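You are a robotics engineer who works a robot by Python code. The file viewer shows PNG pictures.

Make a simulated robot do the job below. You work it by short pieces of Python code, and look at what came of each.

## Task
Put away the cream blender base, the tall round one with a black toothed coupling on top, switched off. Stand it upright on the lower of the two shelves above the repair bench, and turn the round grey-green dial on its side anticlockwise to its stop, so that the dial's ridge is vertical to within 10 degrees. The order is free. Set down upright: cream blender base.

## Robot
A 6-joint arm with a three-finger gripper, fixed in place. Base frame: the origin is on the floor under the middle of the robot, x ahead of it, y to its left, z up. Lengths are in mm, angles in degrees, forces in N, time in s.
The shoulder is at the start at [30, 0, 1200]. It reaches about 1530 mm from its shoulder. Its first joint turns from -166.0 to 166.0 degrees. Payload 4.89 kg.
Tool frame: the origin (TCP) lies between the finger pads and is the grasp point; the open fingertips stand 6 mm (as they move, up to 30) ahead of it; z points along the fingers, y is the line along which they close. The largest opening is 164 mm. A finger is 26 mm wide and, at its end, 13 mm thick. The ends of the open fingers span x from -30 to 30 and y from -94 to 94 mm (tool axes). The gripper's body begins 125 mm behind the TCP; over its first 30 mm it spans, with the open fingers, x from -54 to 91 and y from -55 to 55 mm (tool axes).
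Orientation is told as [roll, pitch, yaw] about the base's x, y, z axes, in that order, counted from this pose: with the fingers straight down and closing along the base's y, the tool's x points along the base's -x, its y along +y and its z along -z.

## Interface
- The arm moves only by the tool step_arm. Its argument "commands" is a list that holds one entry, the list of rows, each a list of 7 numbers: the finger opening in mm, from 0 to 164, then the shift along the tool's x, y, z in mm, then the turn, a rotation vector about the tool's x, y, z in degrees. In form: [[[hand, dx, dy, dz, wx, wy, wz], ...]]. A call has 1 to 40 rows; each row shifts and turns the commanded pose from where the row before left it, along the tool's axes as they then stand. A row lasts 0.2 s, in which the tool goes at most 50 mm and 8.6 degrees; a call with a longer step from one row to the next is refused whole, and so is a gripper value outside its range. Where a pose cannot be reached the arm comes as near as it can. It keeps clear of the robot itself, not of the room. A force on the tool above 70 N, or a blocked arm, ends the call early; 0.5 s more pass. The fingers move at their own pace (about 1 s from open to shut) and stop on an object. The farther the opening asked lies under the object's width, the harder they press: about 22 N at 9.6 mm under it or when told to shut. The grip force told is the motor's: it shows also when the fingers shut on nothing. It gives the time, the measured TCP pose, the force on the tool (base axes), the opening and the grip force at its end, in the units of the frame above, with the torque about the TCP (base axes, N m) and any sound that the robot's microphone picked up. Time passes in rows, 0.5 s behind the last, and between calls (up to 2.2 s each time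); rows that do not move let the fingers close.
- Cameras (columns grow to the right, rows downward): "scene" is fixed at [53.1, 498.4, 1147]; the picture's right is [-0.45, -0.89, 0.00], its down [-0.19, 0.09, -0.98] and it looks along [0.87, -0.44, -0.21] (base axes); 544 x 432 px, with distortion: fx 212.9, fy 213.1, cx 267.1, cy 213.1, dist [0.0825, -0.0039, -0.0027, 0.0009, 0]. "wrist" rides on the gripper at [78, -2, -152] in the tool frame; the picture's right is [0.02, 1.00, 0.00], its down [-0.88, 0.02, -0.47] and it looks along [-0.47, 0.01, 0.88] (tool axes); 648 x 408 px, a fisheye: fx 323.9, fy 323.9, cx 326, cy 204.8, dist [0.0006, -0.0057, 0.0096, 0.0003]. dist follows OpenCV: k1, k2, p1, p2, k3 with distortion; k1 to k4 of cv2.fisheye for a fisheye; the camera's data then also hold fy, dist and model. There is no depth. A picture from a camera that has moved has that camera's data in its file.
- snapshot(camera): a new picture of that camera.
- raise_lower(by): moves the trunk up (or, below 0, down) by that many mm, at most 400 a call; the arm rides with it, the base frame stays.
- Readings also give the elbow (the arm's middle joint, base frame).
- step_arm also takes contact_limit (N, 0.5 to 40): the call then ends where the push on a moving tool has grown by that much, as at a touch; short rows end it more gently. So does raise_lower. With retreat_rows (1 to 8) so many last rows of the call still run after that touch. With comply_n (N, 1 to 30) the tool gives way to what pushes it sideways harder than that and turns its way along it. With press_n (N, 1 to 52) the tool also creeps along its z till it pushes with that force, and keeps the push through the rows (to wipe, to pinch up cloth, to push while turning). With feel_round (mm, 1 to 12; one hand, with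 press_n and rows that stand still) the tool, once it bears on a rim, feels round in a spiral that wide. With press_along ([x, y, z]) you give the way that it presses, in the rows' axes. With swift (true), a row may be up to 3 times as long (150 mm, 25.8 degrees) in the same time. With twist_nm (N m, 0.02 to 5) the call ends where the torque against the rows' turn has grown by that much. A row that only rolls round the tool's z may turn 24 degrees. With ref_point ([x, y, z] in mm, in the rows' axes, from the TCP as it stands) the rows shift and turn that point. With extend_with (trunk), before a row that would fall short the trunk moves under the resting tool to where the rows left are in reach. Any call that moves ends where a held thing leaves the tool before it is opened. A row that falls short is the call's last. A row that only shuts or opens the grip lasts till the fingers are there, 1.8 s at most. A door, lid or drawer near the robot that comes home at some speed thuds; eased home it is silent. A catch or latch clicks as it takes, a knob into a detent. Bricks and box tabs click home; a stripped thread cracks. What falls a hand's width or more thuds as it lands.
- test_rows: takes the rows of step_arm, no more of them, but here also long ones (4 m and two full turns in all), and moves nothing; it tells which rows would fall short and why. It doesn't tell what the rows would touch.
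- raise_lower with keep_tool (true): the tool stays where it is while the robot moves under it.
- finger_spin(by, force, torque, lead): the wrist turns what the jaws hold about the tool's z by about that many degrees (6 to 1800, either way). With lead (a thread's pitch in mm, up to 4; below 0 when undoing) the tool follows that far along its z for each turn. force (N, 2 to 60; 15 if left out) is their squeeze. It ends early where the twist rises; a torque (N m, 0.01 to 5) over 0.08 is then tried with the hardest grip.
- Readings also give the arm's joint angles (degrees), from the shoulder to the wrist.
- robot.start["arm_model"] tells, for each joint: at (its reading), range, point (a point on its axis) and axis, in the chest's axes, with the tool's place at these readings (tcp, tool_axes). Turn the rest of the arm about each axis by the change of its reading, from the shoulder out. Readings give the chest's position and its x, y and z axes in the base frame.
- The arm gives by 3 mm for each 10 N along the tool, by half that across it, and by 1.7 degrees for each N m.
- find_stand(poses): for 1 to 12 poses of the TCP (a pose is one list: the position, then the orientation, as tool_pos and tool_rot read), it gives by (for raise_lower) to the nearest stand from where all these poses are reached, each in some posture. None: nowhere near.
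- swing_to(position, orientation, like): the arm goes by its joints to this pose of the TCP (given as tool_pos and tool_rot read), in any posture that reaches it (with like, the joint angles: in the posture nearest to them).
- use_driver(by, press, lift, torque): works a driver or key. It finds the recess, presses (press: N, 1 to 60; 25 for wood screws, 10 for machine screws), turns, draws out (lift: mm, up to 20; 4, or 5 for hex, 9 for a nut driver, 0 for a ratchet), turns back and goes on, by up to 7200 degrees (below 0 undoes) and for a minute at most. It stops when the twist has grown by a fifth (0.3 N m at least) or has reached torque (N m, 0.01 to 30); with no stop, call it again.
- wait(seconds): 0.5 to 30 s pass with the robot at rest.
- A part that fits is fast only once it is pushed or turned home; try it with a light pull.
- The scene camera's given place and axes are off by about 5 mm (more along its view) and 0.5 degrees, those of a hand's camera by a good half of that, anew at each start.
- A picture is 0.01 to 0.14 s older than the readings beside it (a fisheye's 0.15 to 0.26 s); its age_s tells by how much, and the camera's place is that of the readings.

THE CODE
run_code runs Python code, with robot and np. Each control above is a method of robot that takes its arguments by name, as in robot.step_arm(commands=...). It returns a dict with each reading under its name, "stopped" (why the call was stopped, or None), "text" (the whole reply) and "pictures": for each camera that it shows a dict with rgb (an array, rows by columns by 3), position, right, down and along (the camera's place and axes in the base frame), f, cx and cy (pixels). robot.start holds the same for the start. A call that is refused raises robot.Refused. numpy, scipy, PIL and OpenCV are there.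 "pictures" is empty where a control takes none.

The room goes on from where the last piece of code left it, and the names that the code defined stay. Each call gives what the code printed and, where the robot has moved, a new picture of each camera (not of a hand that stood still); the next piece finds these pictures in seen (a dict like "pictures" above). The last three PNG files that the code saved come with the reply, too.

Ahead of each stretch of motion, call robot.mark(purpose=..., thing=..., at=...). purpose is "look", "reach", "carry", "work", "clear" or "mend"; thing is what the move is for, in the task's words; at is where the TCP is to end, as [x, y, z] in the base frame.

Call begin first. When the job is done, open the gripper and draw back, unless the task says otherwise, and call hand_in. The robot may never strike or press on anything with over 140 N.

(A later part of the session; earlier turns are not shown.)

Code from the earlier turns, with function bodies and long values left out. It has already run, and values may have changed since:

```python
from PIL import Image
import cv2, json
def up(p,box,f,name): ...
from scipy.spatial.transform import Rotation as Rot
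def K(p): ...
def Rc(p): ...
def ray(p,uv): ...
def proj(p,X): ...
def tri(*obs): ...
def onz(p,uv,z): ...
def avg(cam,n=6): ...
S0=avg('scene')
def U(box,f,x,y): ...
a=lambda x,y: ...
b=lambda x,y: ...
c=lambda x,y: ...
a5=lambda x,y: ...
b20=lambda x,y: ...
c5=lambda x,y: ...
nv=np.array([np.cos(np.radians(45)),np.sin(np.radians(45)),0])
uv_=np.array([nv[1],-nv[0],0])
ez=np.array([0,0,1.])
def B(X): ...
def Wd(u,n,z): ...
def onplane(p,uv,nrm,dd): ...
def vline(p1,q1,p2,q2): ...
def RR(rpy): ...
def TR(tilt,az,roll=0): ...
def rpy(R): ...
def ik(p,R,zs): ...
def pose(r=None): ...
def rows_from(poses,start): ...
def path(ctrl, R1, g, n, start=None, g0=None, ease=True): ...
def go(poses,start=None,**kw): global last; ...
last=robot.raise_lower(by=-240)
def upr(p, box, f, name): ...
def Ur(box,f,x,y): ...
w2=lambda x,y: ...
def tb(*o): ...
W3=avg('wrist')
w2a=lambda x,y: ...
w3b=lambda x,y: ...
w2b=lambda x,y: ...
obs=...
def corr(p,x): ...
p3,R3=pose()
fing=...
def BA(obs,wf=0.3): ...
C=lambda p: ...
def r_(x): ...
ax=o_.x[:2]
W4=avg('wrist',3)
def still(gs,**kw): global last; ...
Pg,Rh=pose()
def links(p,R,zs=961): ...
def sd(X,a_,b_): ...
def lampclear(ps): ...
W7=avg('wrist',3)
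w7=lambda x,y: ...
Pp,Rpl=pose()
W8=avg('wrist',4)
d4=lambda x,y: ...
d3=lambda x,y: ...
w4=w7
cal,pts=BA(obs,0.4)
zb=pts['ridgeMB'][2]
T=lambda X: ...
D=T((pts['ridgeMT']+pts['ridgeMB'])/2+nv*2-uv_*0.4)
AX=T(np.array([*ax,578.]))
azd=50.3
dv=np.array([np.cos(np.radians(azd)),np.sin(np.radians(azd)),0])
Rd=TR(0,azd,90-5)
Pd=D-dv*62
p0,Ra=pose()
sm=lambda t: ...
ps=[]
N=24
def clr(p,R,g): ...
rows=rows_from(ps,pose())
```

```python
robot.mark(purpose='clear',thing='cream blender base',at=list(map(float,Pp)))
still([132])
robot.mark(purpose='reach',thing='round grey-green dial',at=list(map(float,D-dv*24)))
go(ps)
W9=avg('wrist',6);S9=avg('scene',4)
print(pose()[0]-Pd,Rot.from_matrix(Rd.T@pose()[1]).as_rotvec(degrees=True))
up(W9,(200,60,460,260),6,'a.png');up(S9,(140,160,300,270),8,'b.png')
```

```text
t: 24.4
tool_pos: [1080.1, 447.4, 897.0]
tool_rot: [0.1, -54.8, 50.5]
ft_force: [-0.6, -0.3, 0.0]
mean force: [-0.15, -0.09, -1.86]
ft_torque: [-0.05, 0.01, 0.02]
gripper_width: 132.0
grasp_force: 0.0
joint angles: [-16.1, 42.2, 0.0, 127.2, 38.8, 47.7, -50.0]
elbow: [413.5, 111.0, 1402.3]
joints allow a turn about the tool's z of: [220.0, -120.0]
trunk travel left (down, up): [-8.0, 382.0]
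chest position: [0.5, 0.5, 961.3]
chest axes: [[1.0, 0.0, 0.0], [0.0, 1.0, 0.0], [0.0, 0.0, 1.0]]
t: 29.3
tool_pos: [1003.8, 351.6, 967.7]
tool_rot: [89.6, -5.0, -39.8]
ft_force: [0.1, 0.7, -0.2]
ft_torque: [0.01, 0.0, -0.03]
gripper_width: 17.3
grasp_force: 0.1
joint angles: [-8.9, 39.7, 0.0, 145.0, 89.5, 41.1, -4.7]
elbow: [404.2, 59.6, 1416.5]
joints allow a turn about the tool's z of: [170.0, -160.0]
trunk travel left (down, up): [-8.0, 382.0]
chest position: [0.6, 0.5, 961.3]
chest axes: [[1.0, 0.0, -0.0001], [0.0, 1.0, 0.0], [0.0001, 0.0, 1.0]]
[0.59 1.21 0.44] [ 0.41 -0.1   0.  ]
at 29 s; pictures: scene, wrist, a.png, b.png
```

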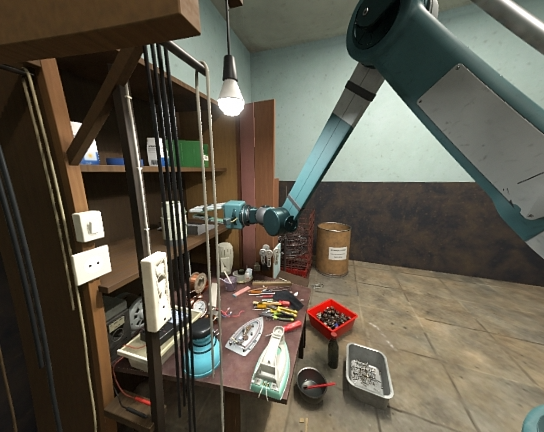

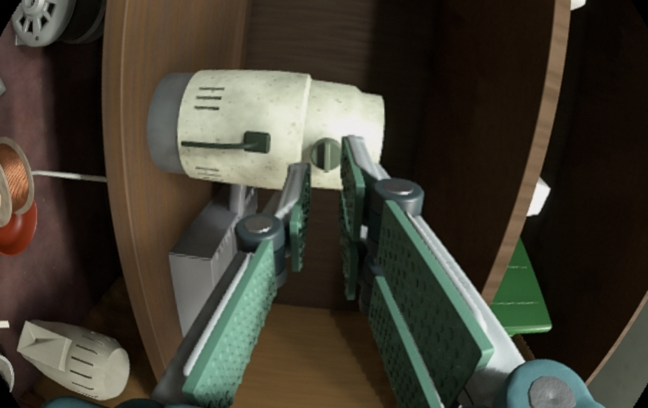

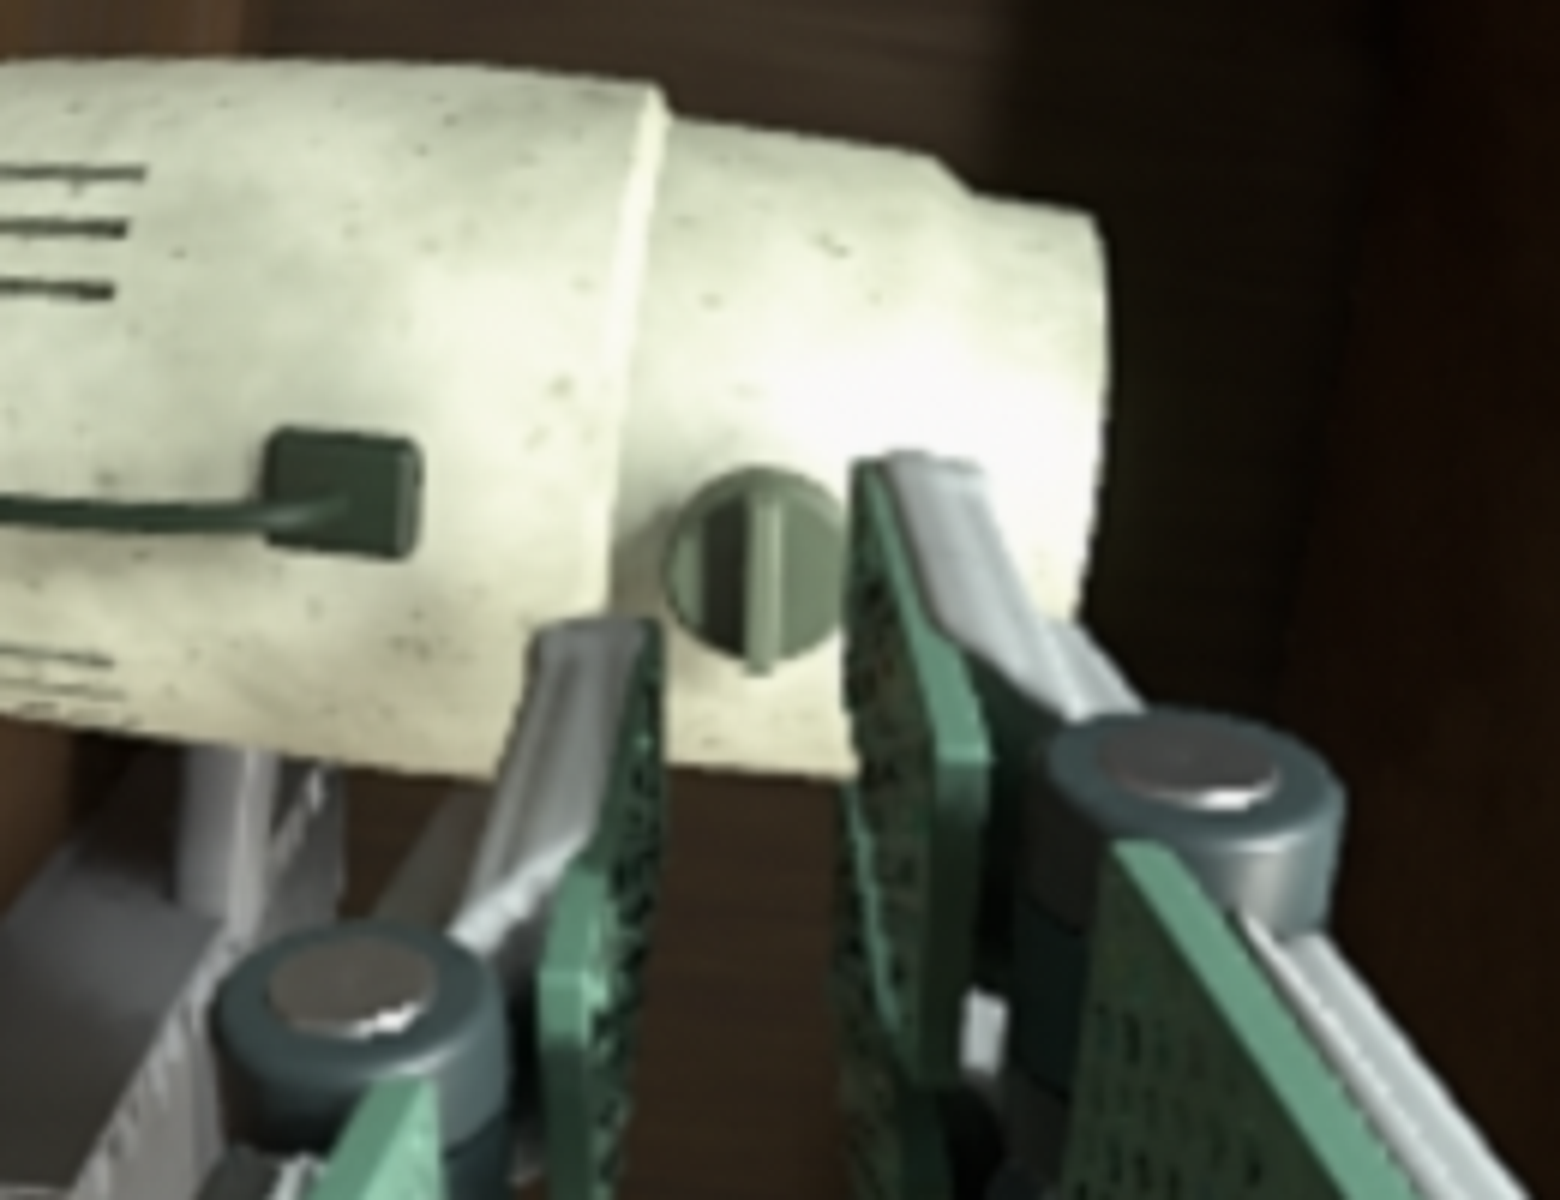

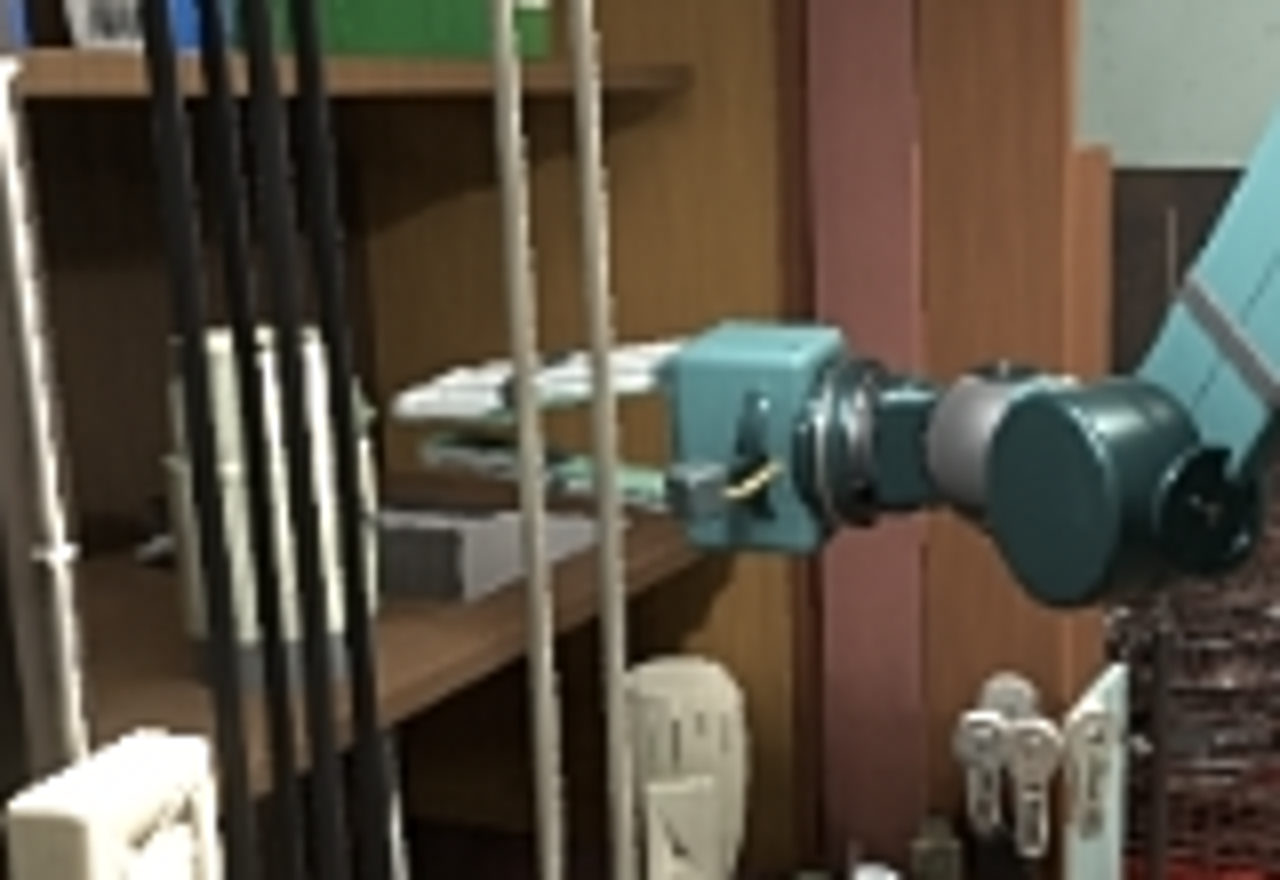

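```python
w9=lambda x,y:U((200,60),6,x,y)
p9,R9=pose()
cals={'zero':np.zeros(12),'first':np.array([-0.18,-1.71,-0.15,0.41,0.2,0.22,-1.94,-8.16,-2.36,0.25,0.2,-0.16]),'second':cal}
for k,cc in cals.items():
    X,e=tri((corr(W8,cc),d4(466,340)),(corr(W9,cc),w9(762,590)))
    print(k,X,e,'tool',R9.T@(X-p9))
    for q,x in (((660,620),13),((853,460),30)):
        o,d=ray(corr(W9,cc),w9(*q));o=R9.T@(o-p9);d=R9.T@d;print('   tip',o+d*(x-o[0])/d[0])
    for q in ((766,500),(759,675)):
        o,d=ray(corr(W9,cc),w9(*q));o=R9.T@(o-p9);d=R9.T@d;print('   ridge end',o+d*((R9.T@(X-p9))[2]-o[2])/d[2])
    for Xf,q in fing:
        o,d=ray(corr(W3,cc),q);o=R3.T@(o-p3);d=R3.T@d;print('   open',Xf,o+d*(Xf[1]-o[1])/d[1],end='')
    print()
print('D tool',R9.T@(D-p9))
up(W9,(295,125,365,185),16,'a.png')
```

```text
zero [1041.3  397.7  966.3] [0.3, 0.3] tool [ 0.82 -0.92 59.43]
   tip [ 13.   -10.59  16.65]
   tip [30.    6.39 12.75]
   ridge end [11.49 -0.54 59.43]
   ridge end [-10.07  -0.81  59.43]
   open [-13, -82, 6] [-13.63 -82.     1.66]   open [13, -82, 6] [ 11.62 -82.     0.74]   open [-30, 82, 6] [-31.49  82.     3.54]   open [-4, 82, 6] [-6.   82.    4.82]   open [4, 82, 6] [ 2.04 82.    3.65]   open [30, 82, 6] [27.39 82.    3.63]
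first [1046.3  404.3  967.2] [0.1, 0.1] tool [ 1.12  0.07 67.69]
   tip [ 13.   -10.42  25.33]
   tip [30.    7.48 23.5 ]
   ridge end [12.42  0.24 67.69]
   ridge end [-9.8  -0.07 67.69]
   open [-13, -82, 6] [-11.2  -82.     4.04]   open [13, -82, 6] [ 14.12 -82.     3.01]   open [-30, 82, 6] [-28.52  82.     4.02]   open [-4, 82, 6] [-3.07 82.    5.01]   open [4, 82, 6] [ 4.93 82.    3.77]   open [30, 82, 6] [30.19 82.    3.49]
second [1044.1  402.7  966.9] [0.7, 0.7] tool [ 1.81 -0.19 65.06]
   tip [ 13.   -10.95  26.18]
   tip [30.    7.36 25.49]
   ridge end [13.64 -0.39 65.06]
   ridge end [-8.56 -0.73 65.06]
   open [-13, -82, 6] [ -9.57 -82.     0.71]   open [13, -82, 6] [ 15.64 -82.    -0.2 ]   open [-30, 82, 6] [-27.77  82.     2.67]   open [-4, 82, 6] [-2.21 82.    3.68]   open [4, 82, 6] [ 5.83 82.    2.42]   open [30, 82, 6] [31.19 82.    2.12]
D tool [-0.17 -0.03 60.69]
at 29 s; pictures: a.png
```

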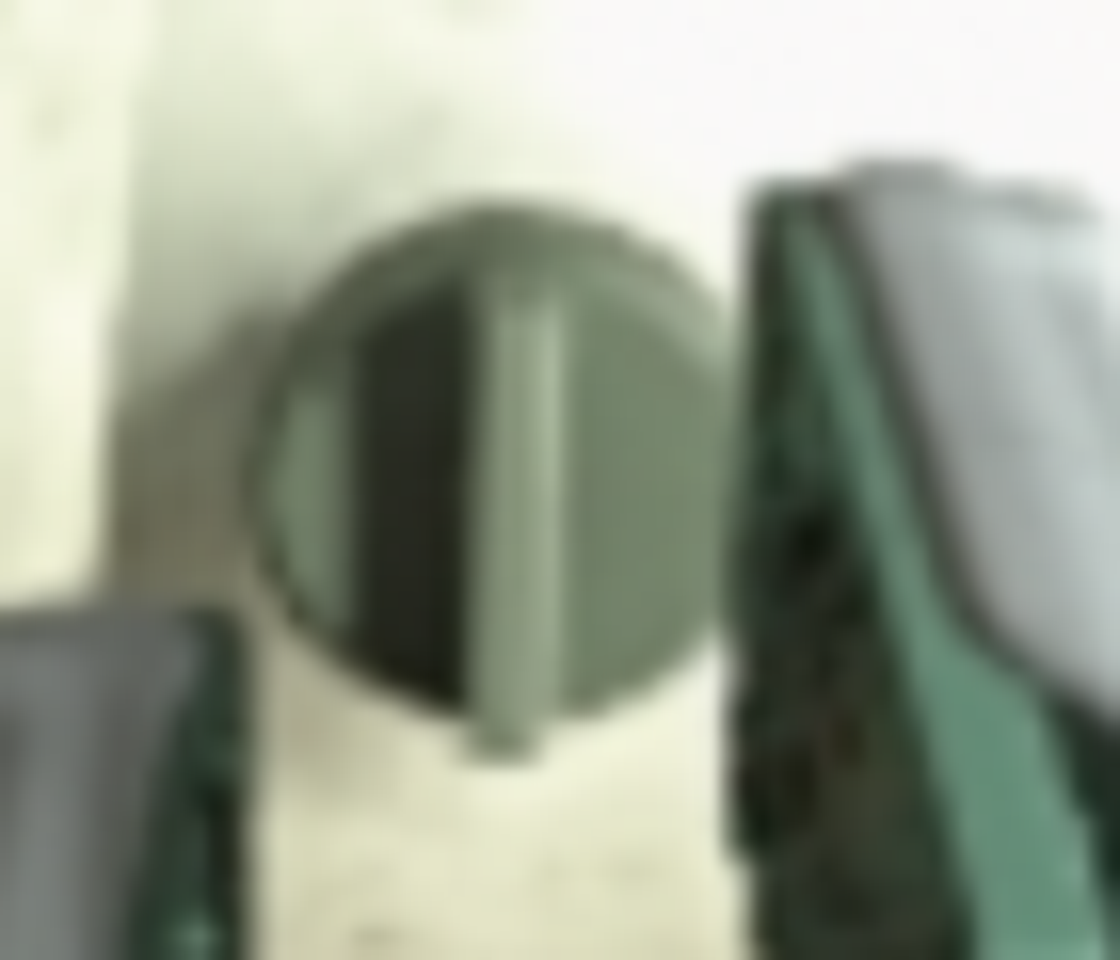

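```python
def edge(img,row,x0,x1):
    g=img[row-1:row+2,x0:x1].astype(float).mean((0,2));d=np.abs(np.diff(g));i=d.argmax();w=d[max(i-1,0):i+2];return x0+0.5+(np.arange(max(i-1,0),i+2)[:len(w)]*w).sum()/w.sum()
for k,cc in cals.items():
    ys=[]
    for row in (125,200,240,285):
        e=[edge(W8['rgb'],row,215,245),edge(W8['rgb'],row,410,432)]
        (o,d1),(o,d2)=[ray(corr(W8,cc),(x,row)) for x in e]
        h1=d1[:2]/np.linalg.norm(d1[:2]);h2=d2[:2]/np.linalg.norm(d2[:2]);m=(h1+h2)/np.linalg.norm(h1+h2);ha=np.arccos(h1@h2)/2
        X=o[:2]+m*50.7/np.sin(ha);ys.append(((X-Pp[:2])@Rpl[:2,1],(X-Pp[:2])@dv[:2]))
    o,d=ray(corr(W8,cc),d4(466,340));X=o+d*((Pp-o)@dv-61)/(d@dv)
    print(k,np.array(ys).round(1).tolist(),'dial y',(X-Pp)@Rpl[:,1],X[2])
```

```text
zero [[-0.7, 6.9], [-0.6, 1.4], [-0.6, -0.9], [0.1, -2.0]] dial y -0.3141269853810785 967.5076113392391
first [[-0.1, 6.1], [-0.2, 0.8], [-0.3, -1.2], [0.2, -2.2]] dial y -0.4126672990728369 965.0681038396956
second [[-0.5, 3.6], [-0.5, -1.8], [-0.5, -3.9], [0.1, -4.9]] dial y -0.13560962077794417 966.4646177097261
at 29 s; pictures: none, as the robot has not moved
```

```python
def rel(rows,**kw):
    global last
    last=robot.step_arm(commands=[[list(map(float,r)) for r in rows]],**kw);print(last['text']);return last
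w=np.array([.14,.26,.28,.21,.11])
rel([[16,1.0*k,0.8*k,31*k,-0.3*k,0,0.5*k] for k in w])
W10=avg('wrist',6);p10,R10=pose()
up(W10,(285,125,375,205),14,'a.png')
print(R9.T@(p10-p9))
```

```text
t: 30.7
tool_pos: [1023.9, 375.3, 967.7]
tool_rot: [90.0, -4.6, -39.7]
ft_force: [0.0, -0.5, 0.8]
ft_torque: [-0.01, 0.05, 0.0]
gripper_width: 17.3
grasp_force: 0.1
joint angles: [-10.4, 41.2, 0.0, 143.4, 90.0, 39.8, -4.5]
elbow: [414.7, 70.9, 1409.0]
joints allow a turn about the tool's z of: [170.0, -160.0]
trunk travel left (down, up): [-8.0, 382.0]
chest position: [0.4, 0.5, 961.3]
chest axes: [[1.0, 0.0, 0.0001], [0.0, 1.0, 0.0001], [-0.0001, -0.0001, 1.0]]
[-0.27  0.19 31.07]
at 31 s; pictures: scene, wrist, a.png
```

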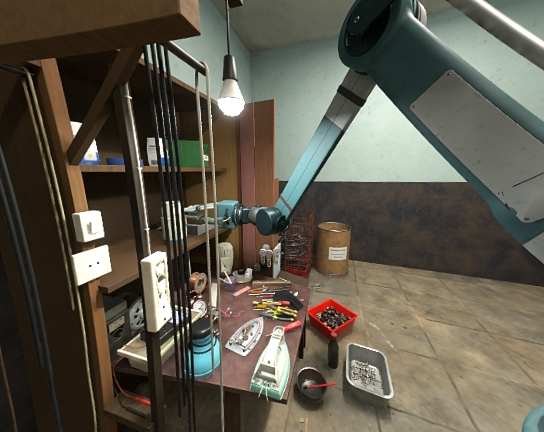

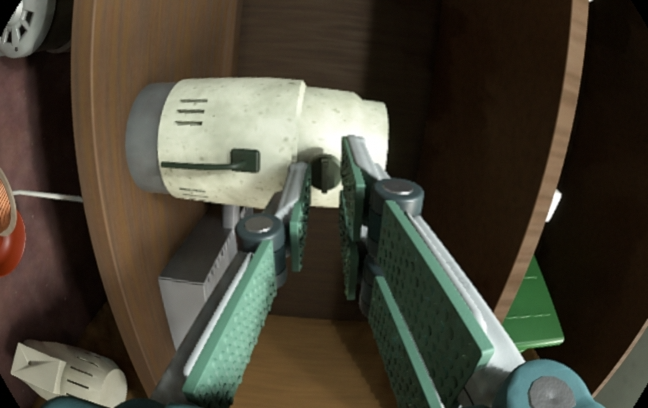

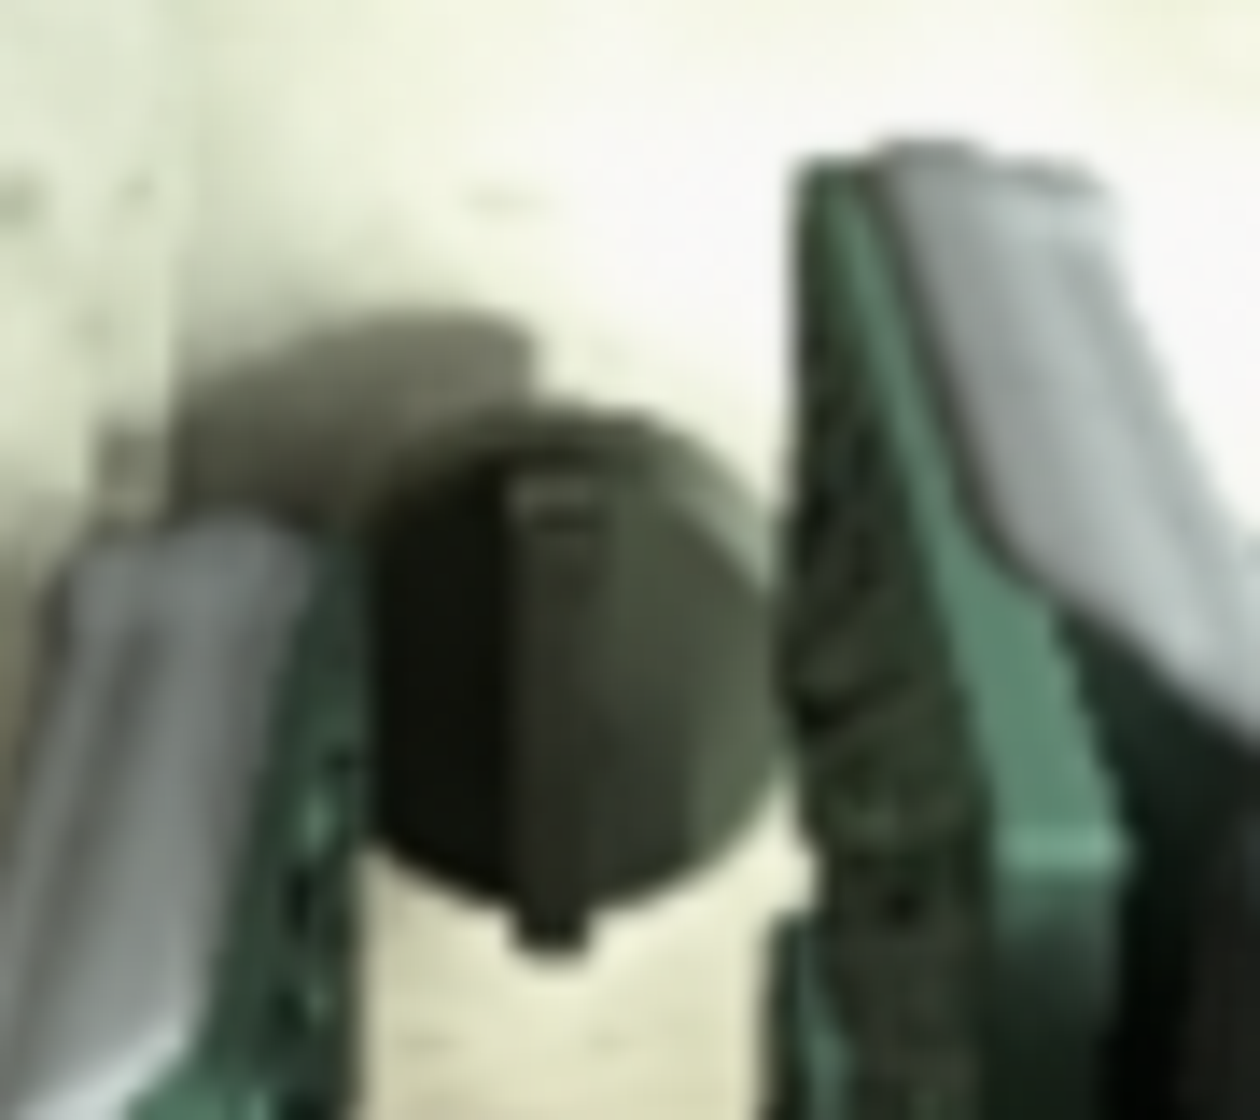

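```python
rows=[[16,0.4,-0.25,3,0,0,0],[16,0.4,-0.25,3,0,0,0],[16,0.2,-0.1,2,0,0,0],[16,0,0,1.2,0,0,0]]+[[16,0,0,0.6,0,0,0]]*11
rel(rows,contact_limit=1.6)
W11=avg('wrist',6);p11,R11=pose()
up(W11,(285,125,375,205),14,'a.png');up(W11,(100,60,420,260),4,'b.png')
print(R9.T@(p11-p9))
```

```text
t: 33.1
tool_pos: [1029.5, 385.1, 966.2]
tool_rot: [90.0, -4.6, -39.7]
ft_force: [-0.2, -0.4, 0.1]
ft_torque: [-0.02, -0.01, -0.01]
gripper_width: 17.3
grasp_force: 0.0
joint angles: [-11.0, 41.7, 0.0, 142.9, 90.0, 39.2, -4.5]
elbow: [417.1, 75.3, 1402.2]
joints allow a turn about the tool's z of: [170.0, -160.0]
trunk travel left (down, up): [-8.0, 382.0]
chest position: [0.5, 0.5, 961.3]
chest axes: [[1.0, 0.0, 0.0], [0.0, 1.0, 0.0], [0.0, 0.0, 1.0]]
stopped in row 9: the force on the tool changed by as much as was asked; the commanded pose now lies on the row's line, as far along as the tool got
[ 1.82 -1.05 42.2 ]
at 33 s; pictures: scene, wrist, a.png, b.png
```

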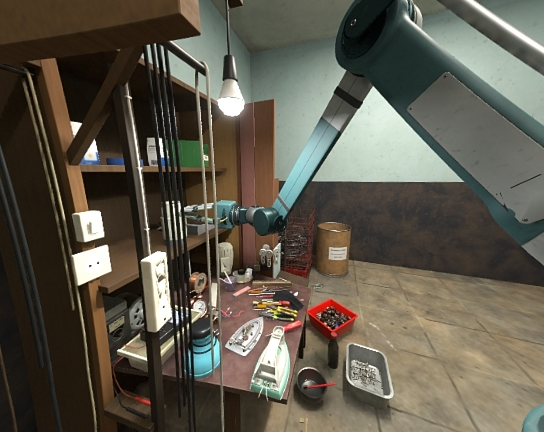

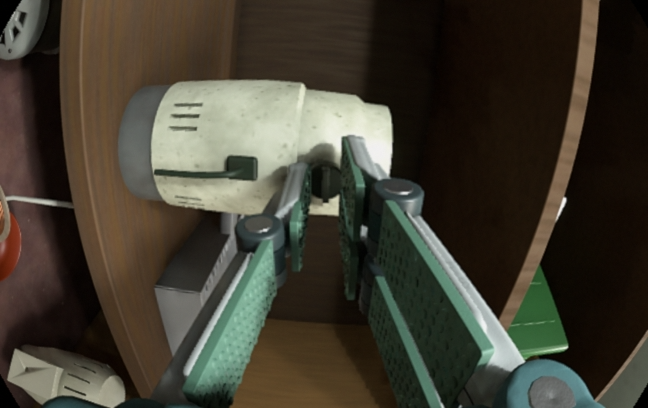

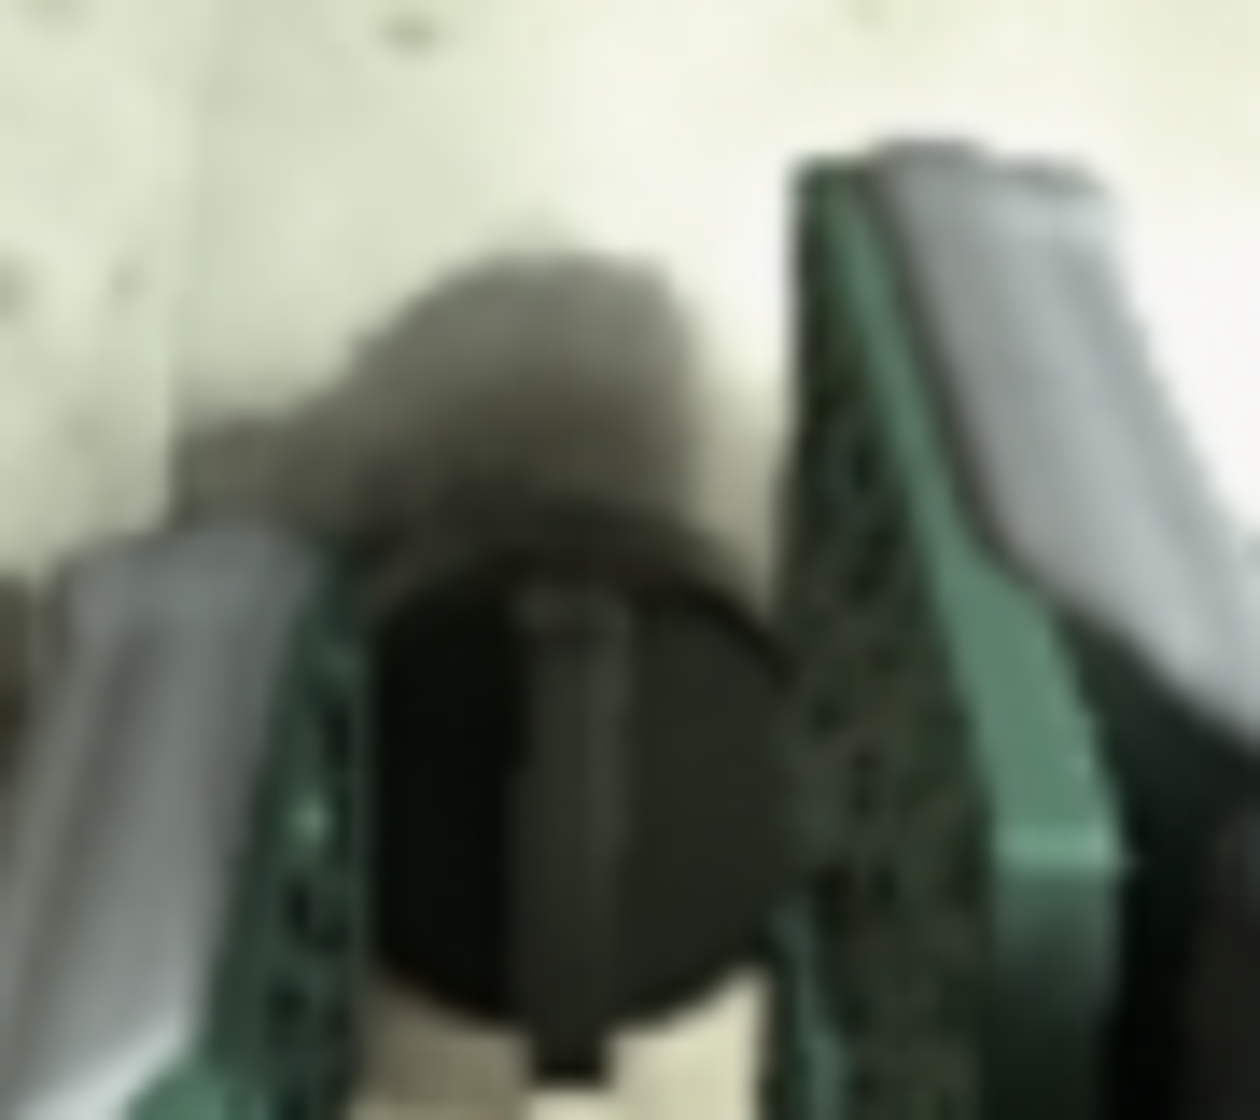

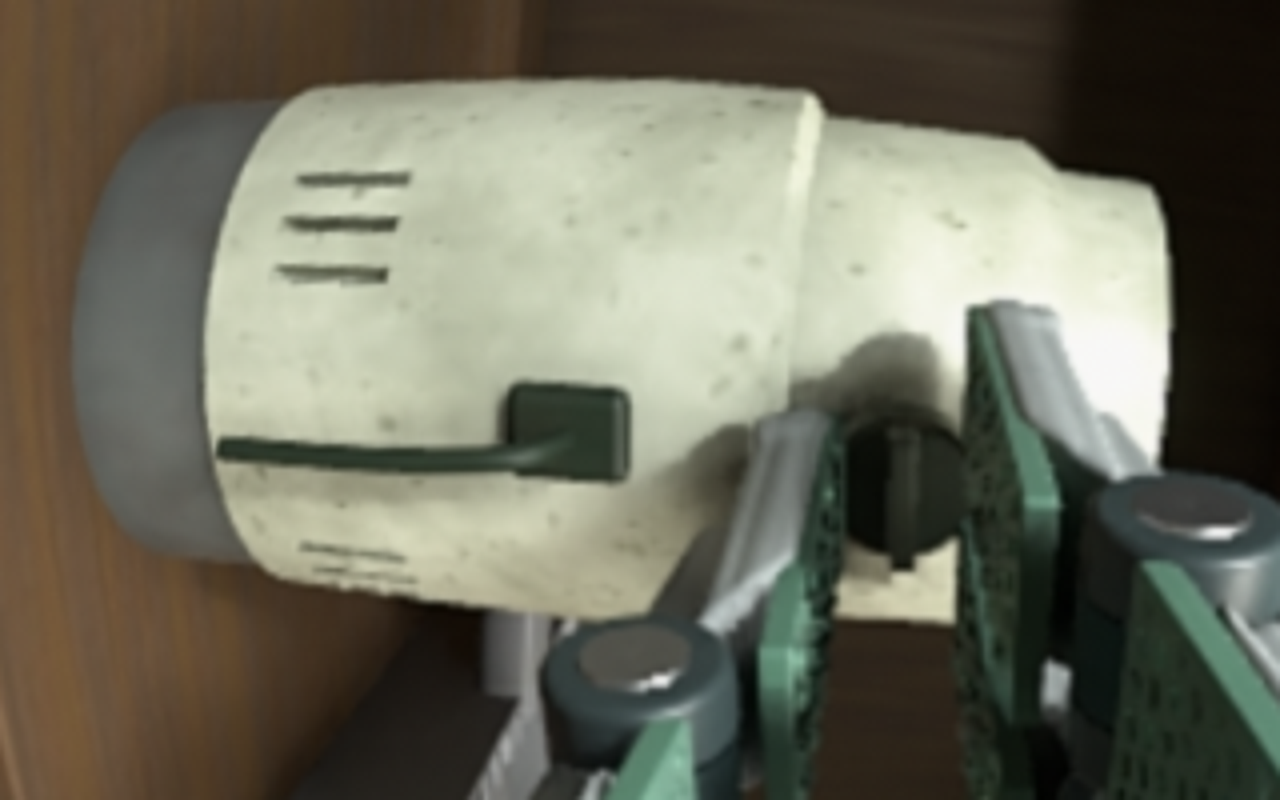

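```python
rel([[16,0,0,1.0,0,0,0]]+[[16,0,0,0,0,0,0]]*3)
p12,R12=pose();print(R9.T@(p12-p9),R12.T@np.array(last['mean force']))
W12=avg('wrist',4)
up(W12,(285,125,375,215),12,'a.png')
```

```text
t: 33.9
tool_pos: [1029.7, 385.5, 966.2]
tool_rot: [90.0, -4.4, -39.9]
ft_force: [-0.3, -1.5, 0.1]
mean force: [-0.95, -1.51, 0.0]
ft_torque: [0.02, 0.01, 0.01]
gripper_width: 17.3
grasp_force: 0.1
joint angles: [-11.0, 41.7, 0.0, 142.9, 90.0, 39.1, -4.5]
elbow: [417.1, 75.3, 1402.2]
joints allow a turn about the tool's z of: [170.0, -160.0]
trunk travel left (down, up): [-8.0, 382.0]
chest position: [0.5, 0.5, 961.3]
chest axes: [[1.0, 0.0, 0.0], [0.0, 1.0, 0.0], [0.0, 0.0, 1.0]]
[ 1.93 -1.04 42.63] [-0.24 -0.02 -1.77]
at 34 s; pictures: scene, wrist, a.png
```

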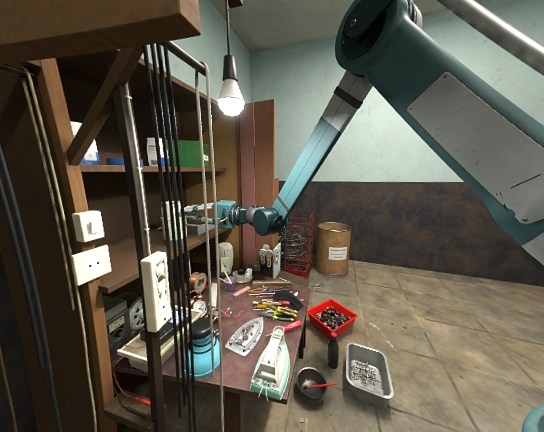

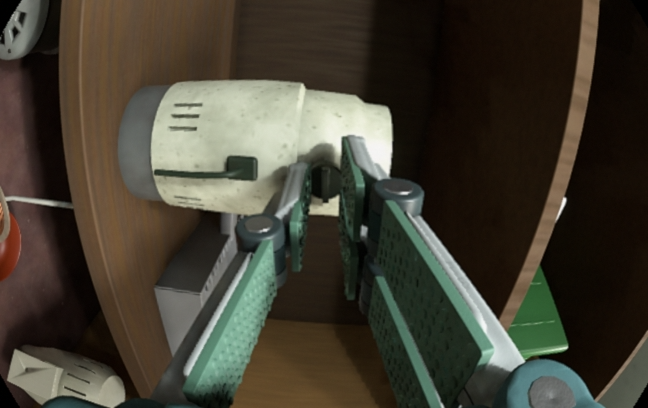

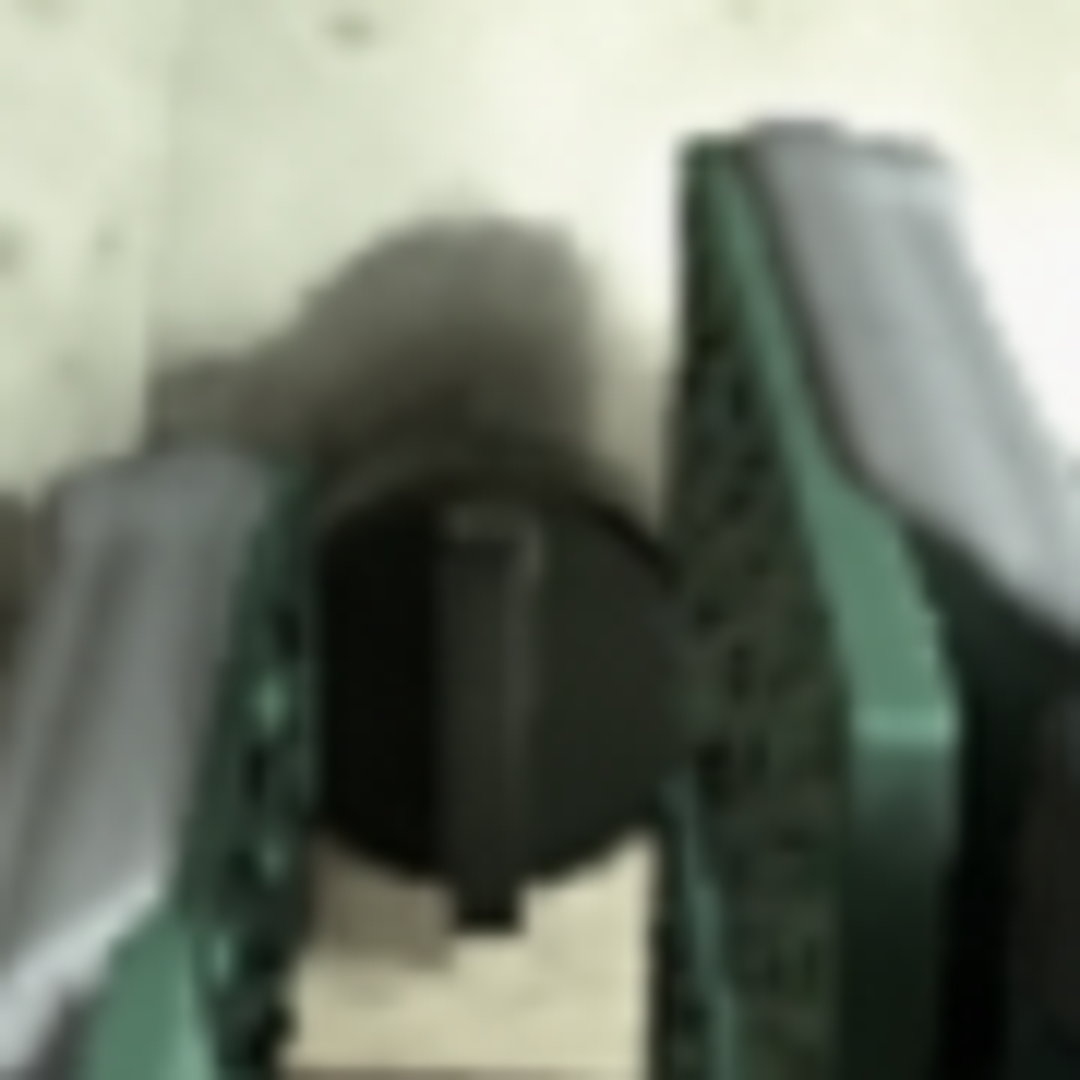

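```python
rel([[12,0.4,0,-0.7,0,0,0]]+[[0,0,0,0,0,0,0]]*4)
p13,R13=pose();print(R9.T@(p13-p9),R13.T@np.array(last['mean force']),R13.T@np.array(last['ft_torque']))
W13=avg('wrist',4)
up(W13,(285,125,375,215),12,'a.png')
```

```text
t: 35.7
tool_pos: [1029.6, 385.4, 966.4]
tool_rot: [90.1, -4.4, -39.9]
ft_force: [0.2, -0.5, 0.3]
mean force: [-0.24, -0.15, 1.12]
ft_torque: [0.03, -0.01, -0.01]
gripper_width: 4.1
grasp_force: 18.9
joint angles: [-11.0, 41.7, 0.0, 142.9, 90.1, 39.2, -4.6]
elbow: [417.1, 75.3, 1402.2]
joints allow a turn about the tool's z of: [170.0, -160.0]
trunk travel left (down, up): [-8.0, 382.0]
chest position: [0.5, 0.5, 961.3]
chest axes: [[1.0, 0.0, 0.0], [0.0, 1.0, 0.0], [0.0, 0.0, 1.0]]
[ 1.92 -0.84 42.49] [ 0.    1.12 -0.27] [-0.03 -0.01  0.01]
at 36 s; pictures: scene, wrist, a.png
```

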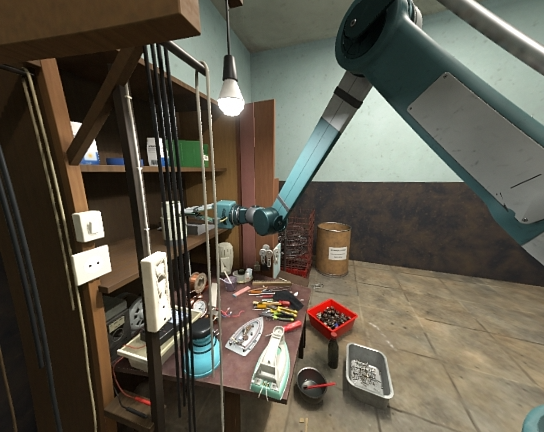

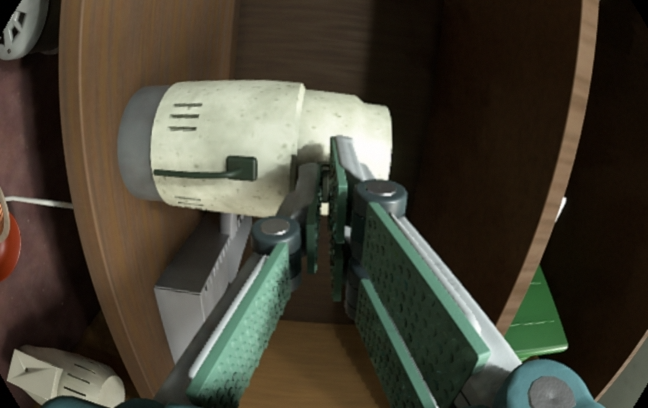

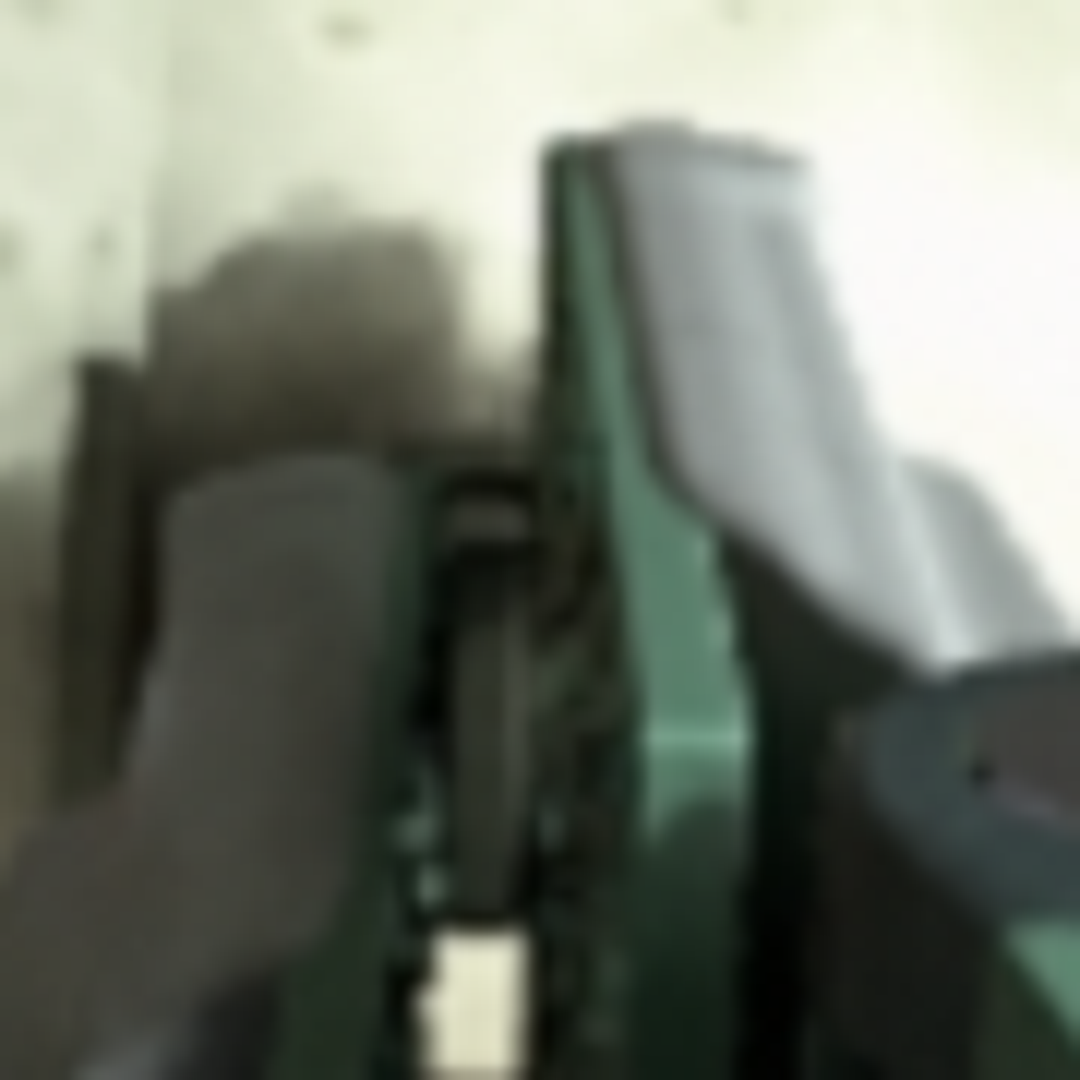

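```python
robot.mark(purpose='work',thing='round grey-green dial',at=list(map(float,p13)))
st=[2,3.5]+[5]*12+[4,3,2.5,2]+[1.5]*12
print(sum(st))
rel([[0,0,0,0,0,0,-k] for k in st],twist_nm=0.15,ref_point=[0.7,0,0])
p14,R14=pose();print(R9.T@(p14-p9),Rot.from_matrix(R13.T@R14).as_rotvec(degrees=True),R14.T@np.array(last['ft_torque']))
W14=avg('wrist',4);S14=avg('scene',3)
upr(W14,(160,80,490,408),3,'a.png');up(S14,(140,160,300,270),8,'b.png')
```

```text
95.0
t: 41.3
tool_pos: [1028.5, 386.1, 966.3]
tool_rot: [-92.8, -89.5, 142.9]
ft_force: [-0.5, -1.3, 0.8]
ft_torque: [-0.01, 0.2, -0.03]
gripper_width: 4.1
grasp_force: 19.4
joint angles: [-11.1, 41.6, 0.0, 143.0, 90.0, 39.1, -90.5]
elbow: [417.9, 74.4, 1401.5]
joints allow a turn about the tool's z of: [260.0, -80.0]
trunk travel left (down, up): [-8.0, 382.0]
chest position: [0.6, 0.5, 961.3]
chest axes: [[1.0, -0.0001, -0.0001], [0.0001, 1.0, 0.0], [0.0001, 0.0, 1.0]]
stopped in row 26: the torque grew by the amount asked; the commanded pose is now the measured one
[ 3.22 -0.83 42.32] [  0.06   0.06 -86.1 ] [0.03 0.14 0.15]
at 41 s; pictures: scene, wrist, a.png, b.png
```

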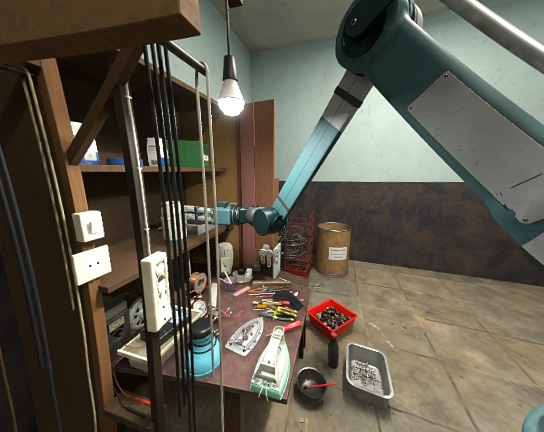

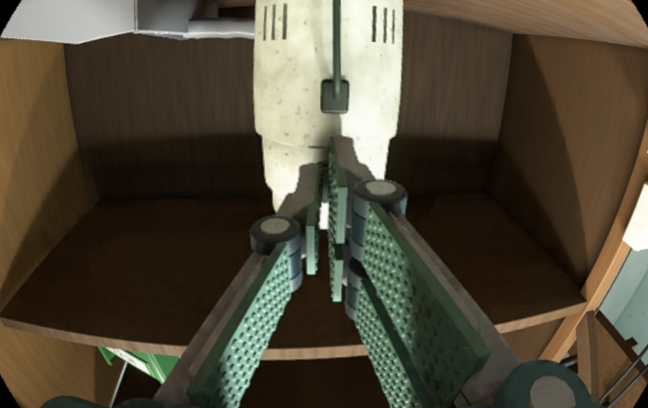

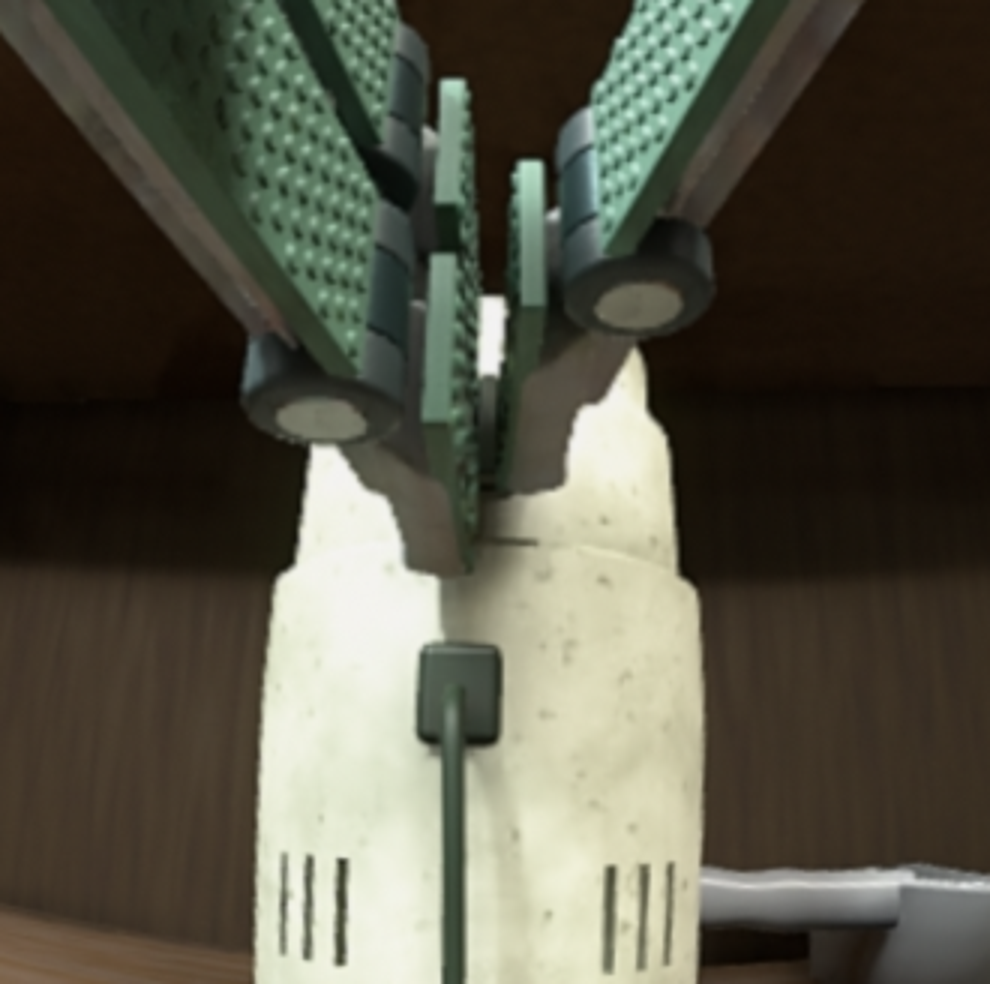

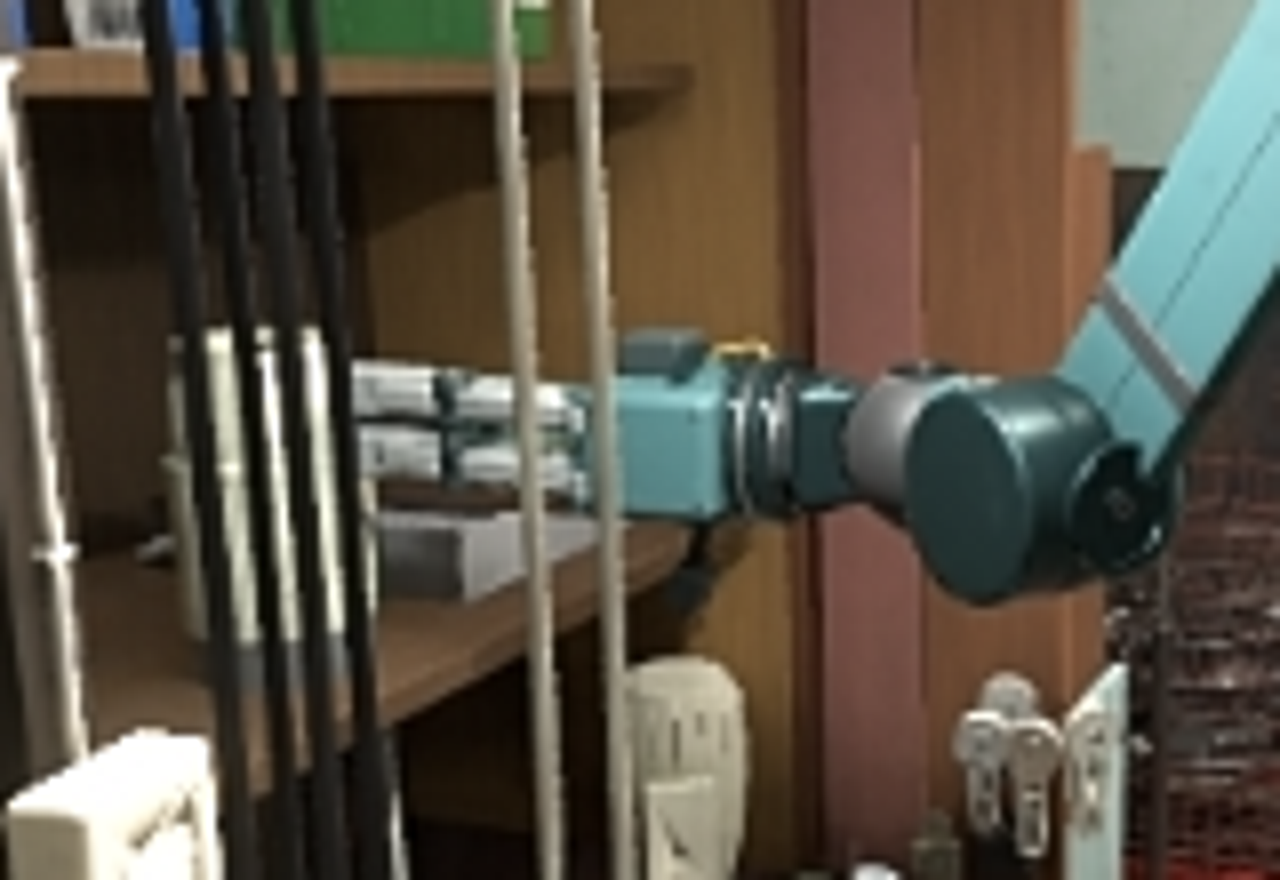

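```python
end=p14-R14[:,2]*130
robot.mark(purpose='clear',thing='round grey-green dial',at=list(map(float,end)))
rows=[[16,0,0,0,0,0,0],[16,0,0,-3,0,0,0],[20,0,0,-9,0,0,0],[40,0,0,-17,0,0,0],[70,0,0,-24,0,0,0],[100,0,0,-27,0,0,0],[130,0,0,-24,0,0,0],[155,0,0,-17,0,0,0],[164,0,0,-9,0,0,0]]
rel(rows)
W15=avg('wrist',8);S15=avg('scene',6)
upr(W15,(0,0,648,408),2,'a.png')
Dn=p14+R14[:,2]*22.5
uv=proj(C(W15),Dn)[0];print(uv)
# rectified view of the dial's plane: true vertical is up
rt=np.cross(dv,ez);gs=np.arange(-60,60,0.15)
XX,YY=np.meshgrid(gs,-gs);Pn=Dn+XX.reshape(-1,1)*rt+YY.reshape(-1,1)*ez
m=proj(C(W15),Pn).reshape(len(gs),len(gs),2).astype(np.float32)
Image.fromarray(cv2.remap(W15['rgb'],m[...,0],m[...,1],cv2.INTER_CUBIC)).save('b.png')
Image.fromarray(np.hstack([S0['rgb'][60:420,60:340],S15['rgb'][60:420,60:340]])).resize((1680,1080),Image.BICUBIC).save('c.png')
```

```text
t: 44.0
tool_pos: [943.8, 285.6, 967.0]
tool_rot: [-88.7, -89.3, 139.0]
ft_force: [-0.6, -0.5, 0.0]
ft_torque: [0.02, 0.03, 0.02]
gripper_width: 163.6
grasp_force: 0.0
joint angles: [-4.6, 36.1, 0.0, 149.6, 90.0, 45.6, -90.6]
elbow: [376.8, 27.8, 1440.7]
joints allow a turn about the tool's z of: [260.0, -80.0]
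trunk travel left (down, up): [-8.0, 382.0]
chest position: [0.5, 0.5, 961.3]
chest axes: [[1.0, -0.0001, 0.0], [0.0001, 1.0, 0.0], [0.0, 0.0, 1.0]]
[325.93 129.84]
at 44 s; pictures: scene, wrist, a.png, b.png, c.png
```

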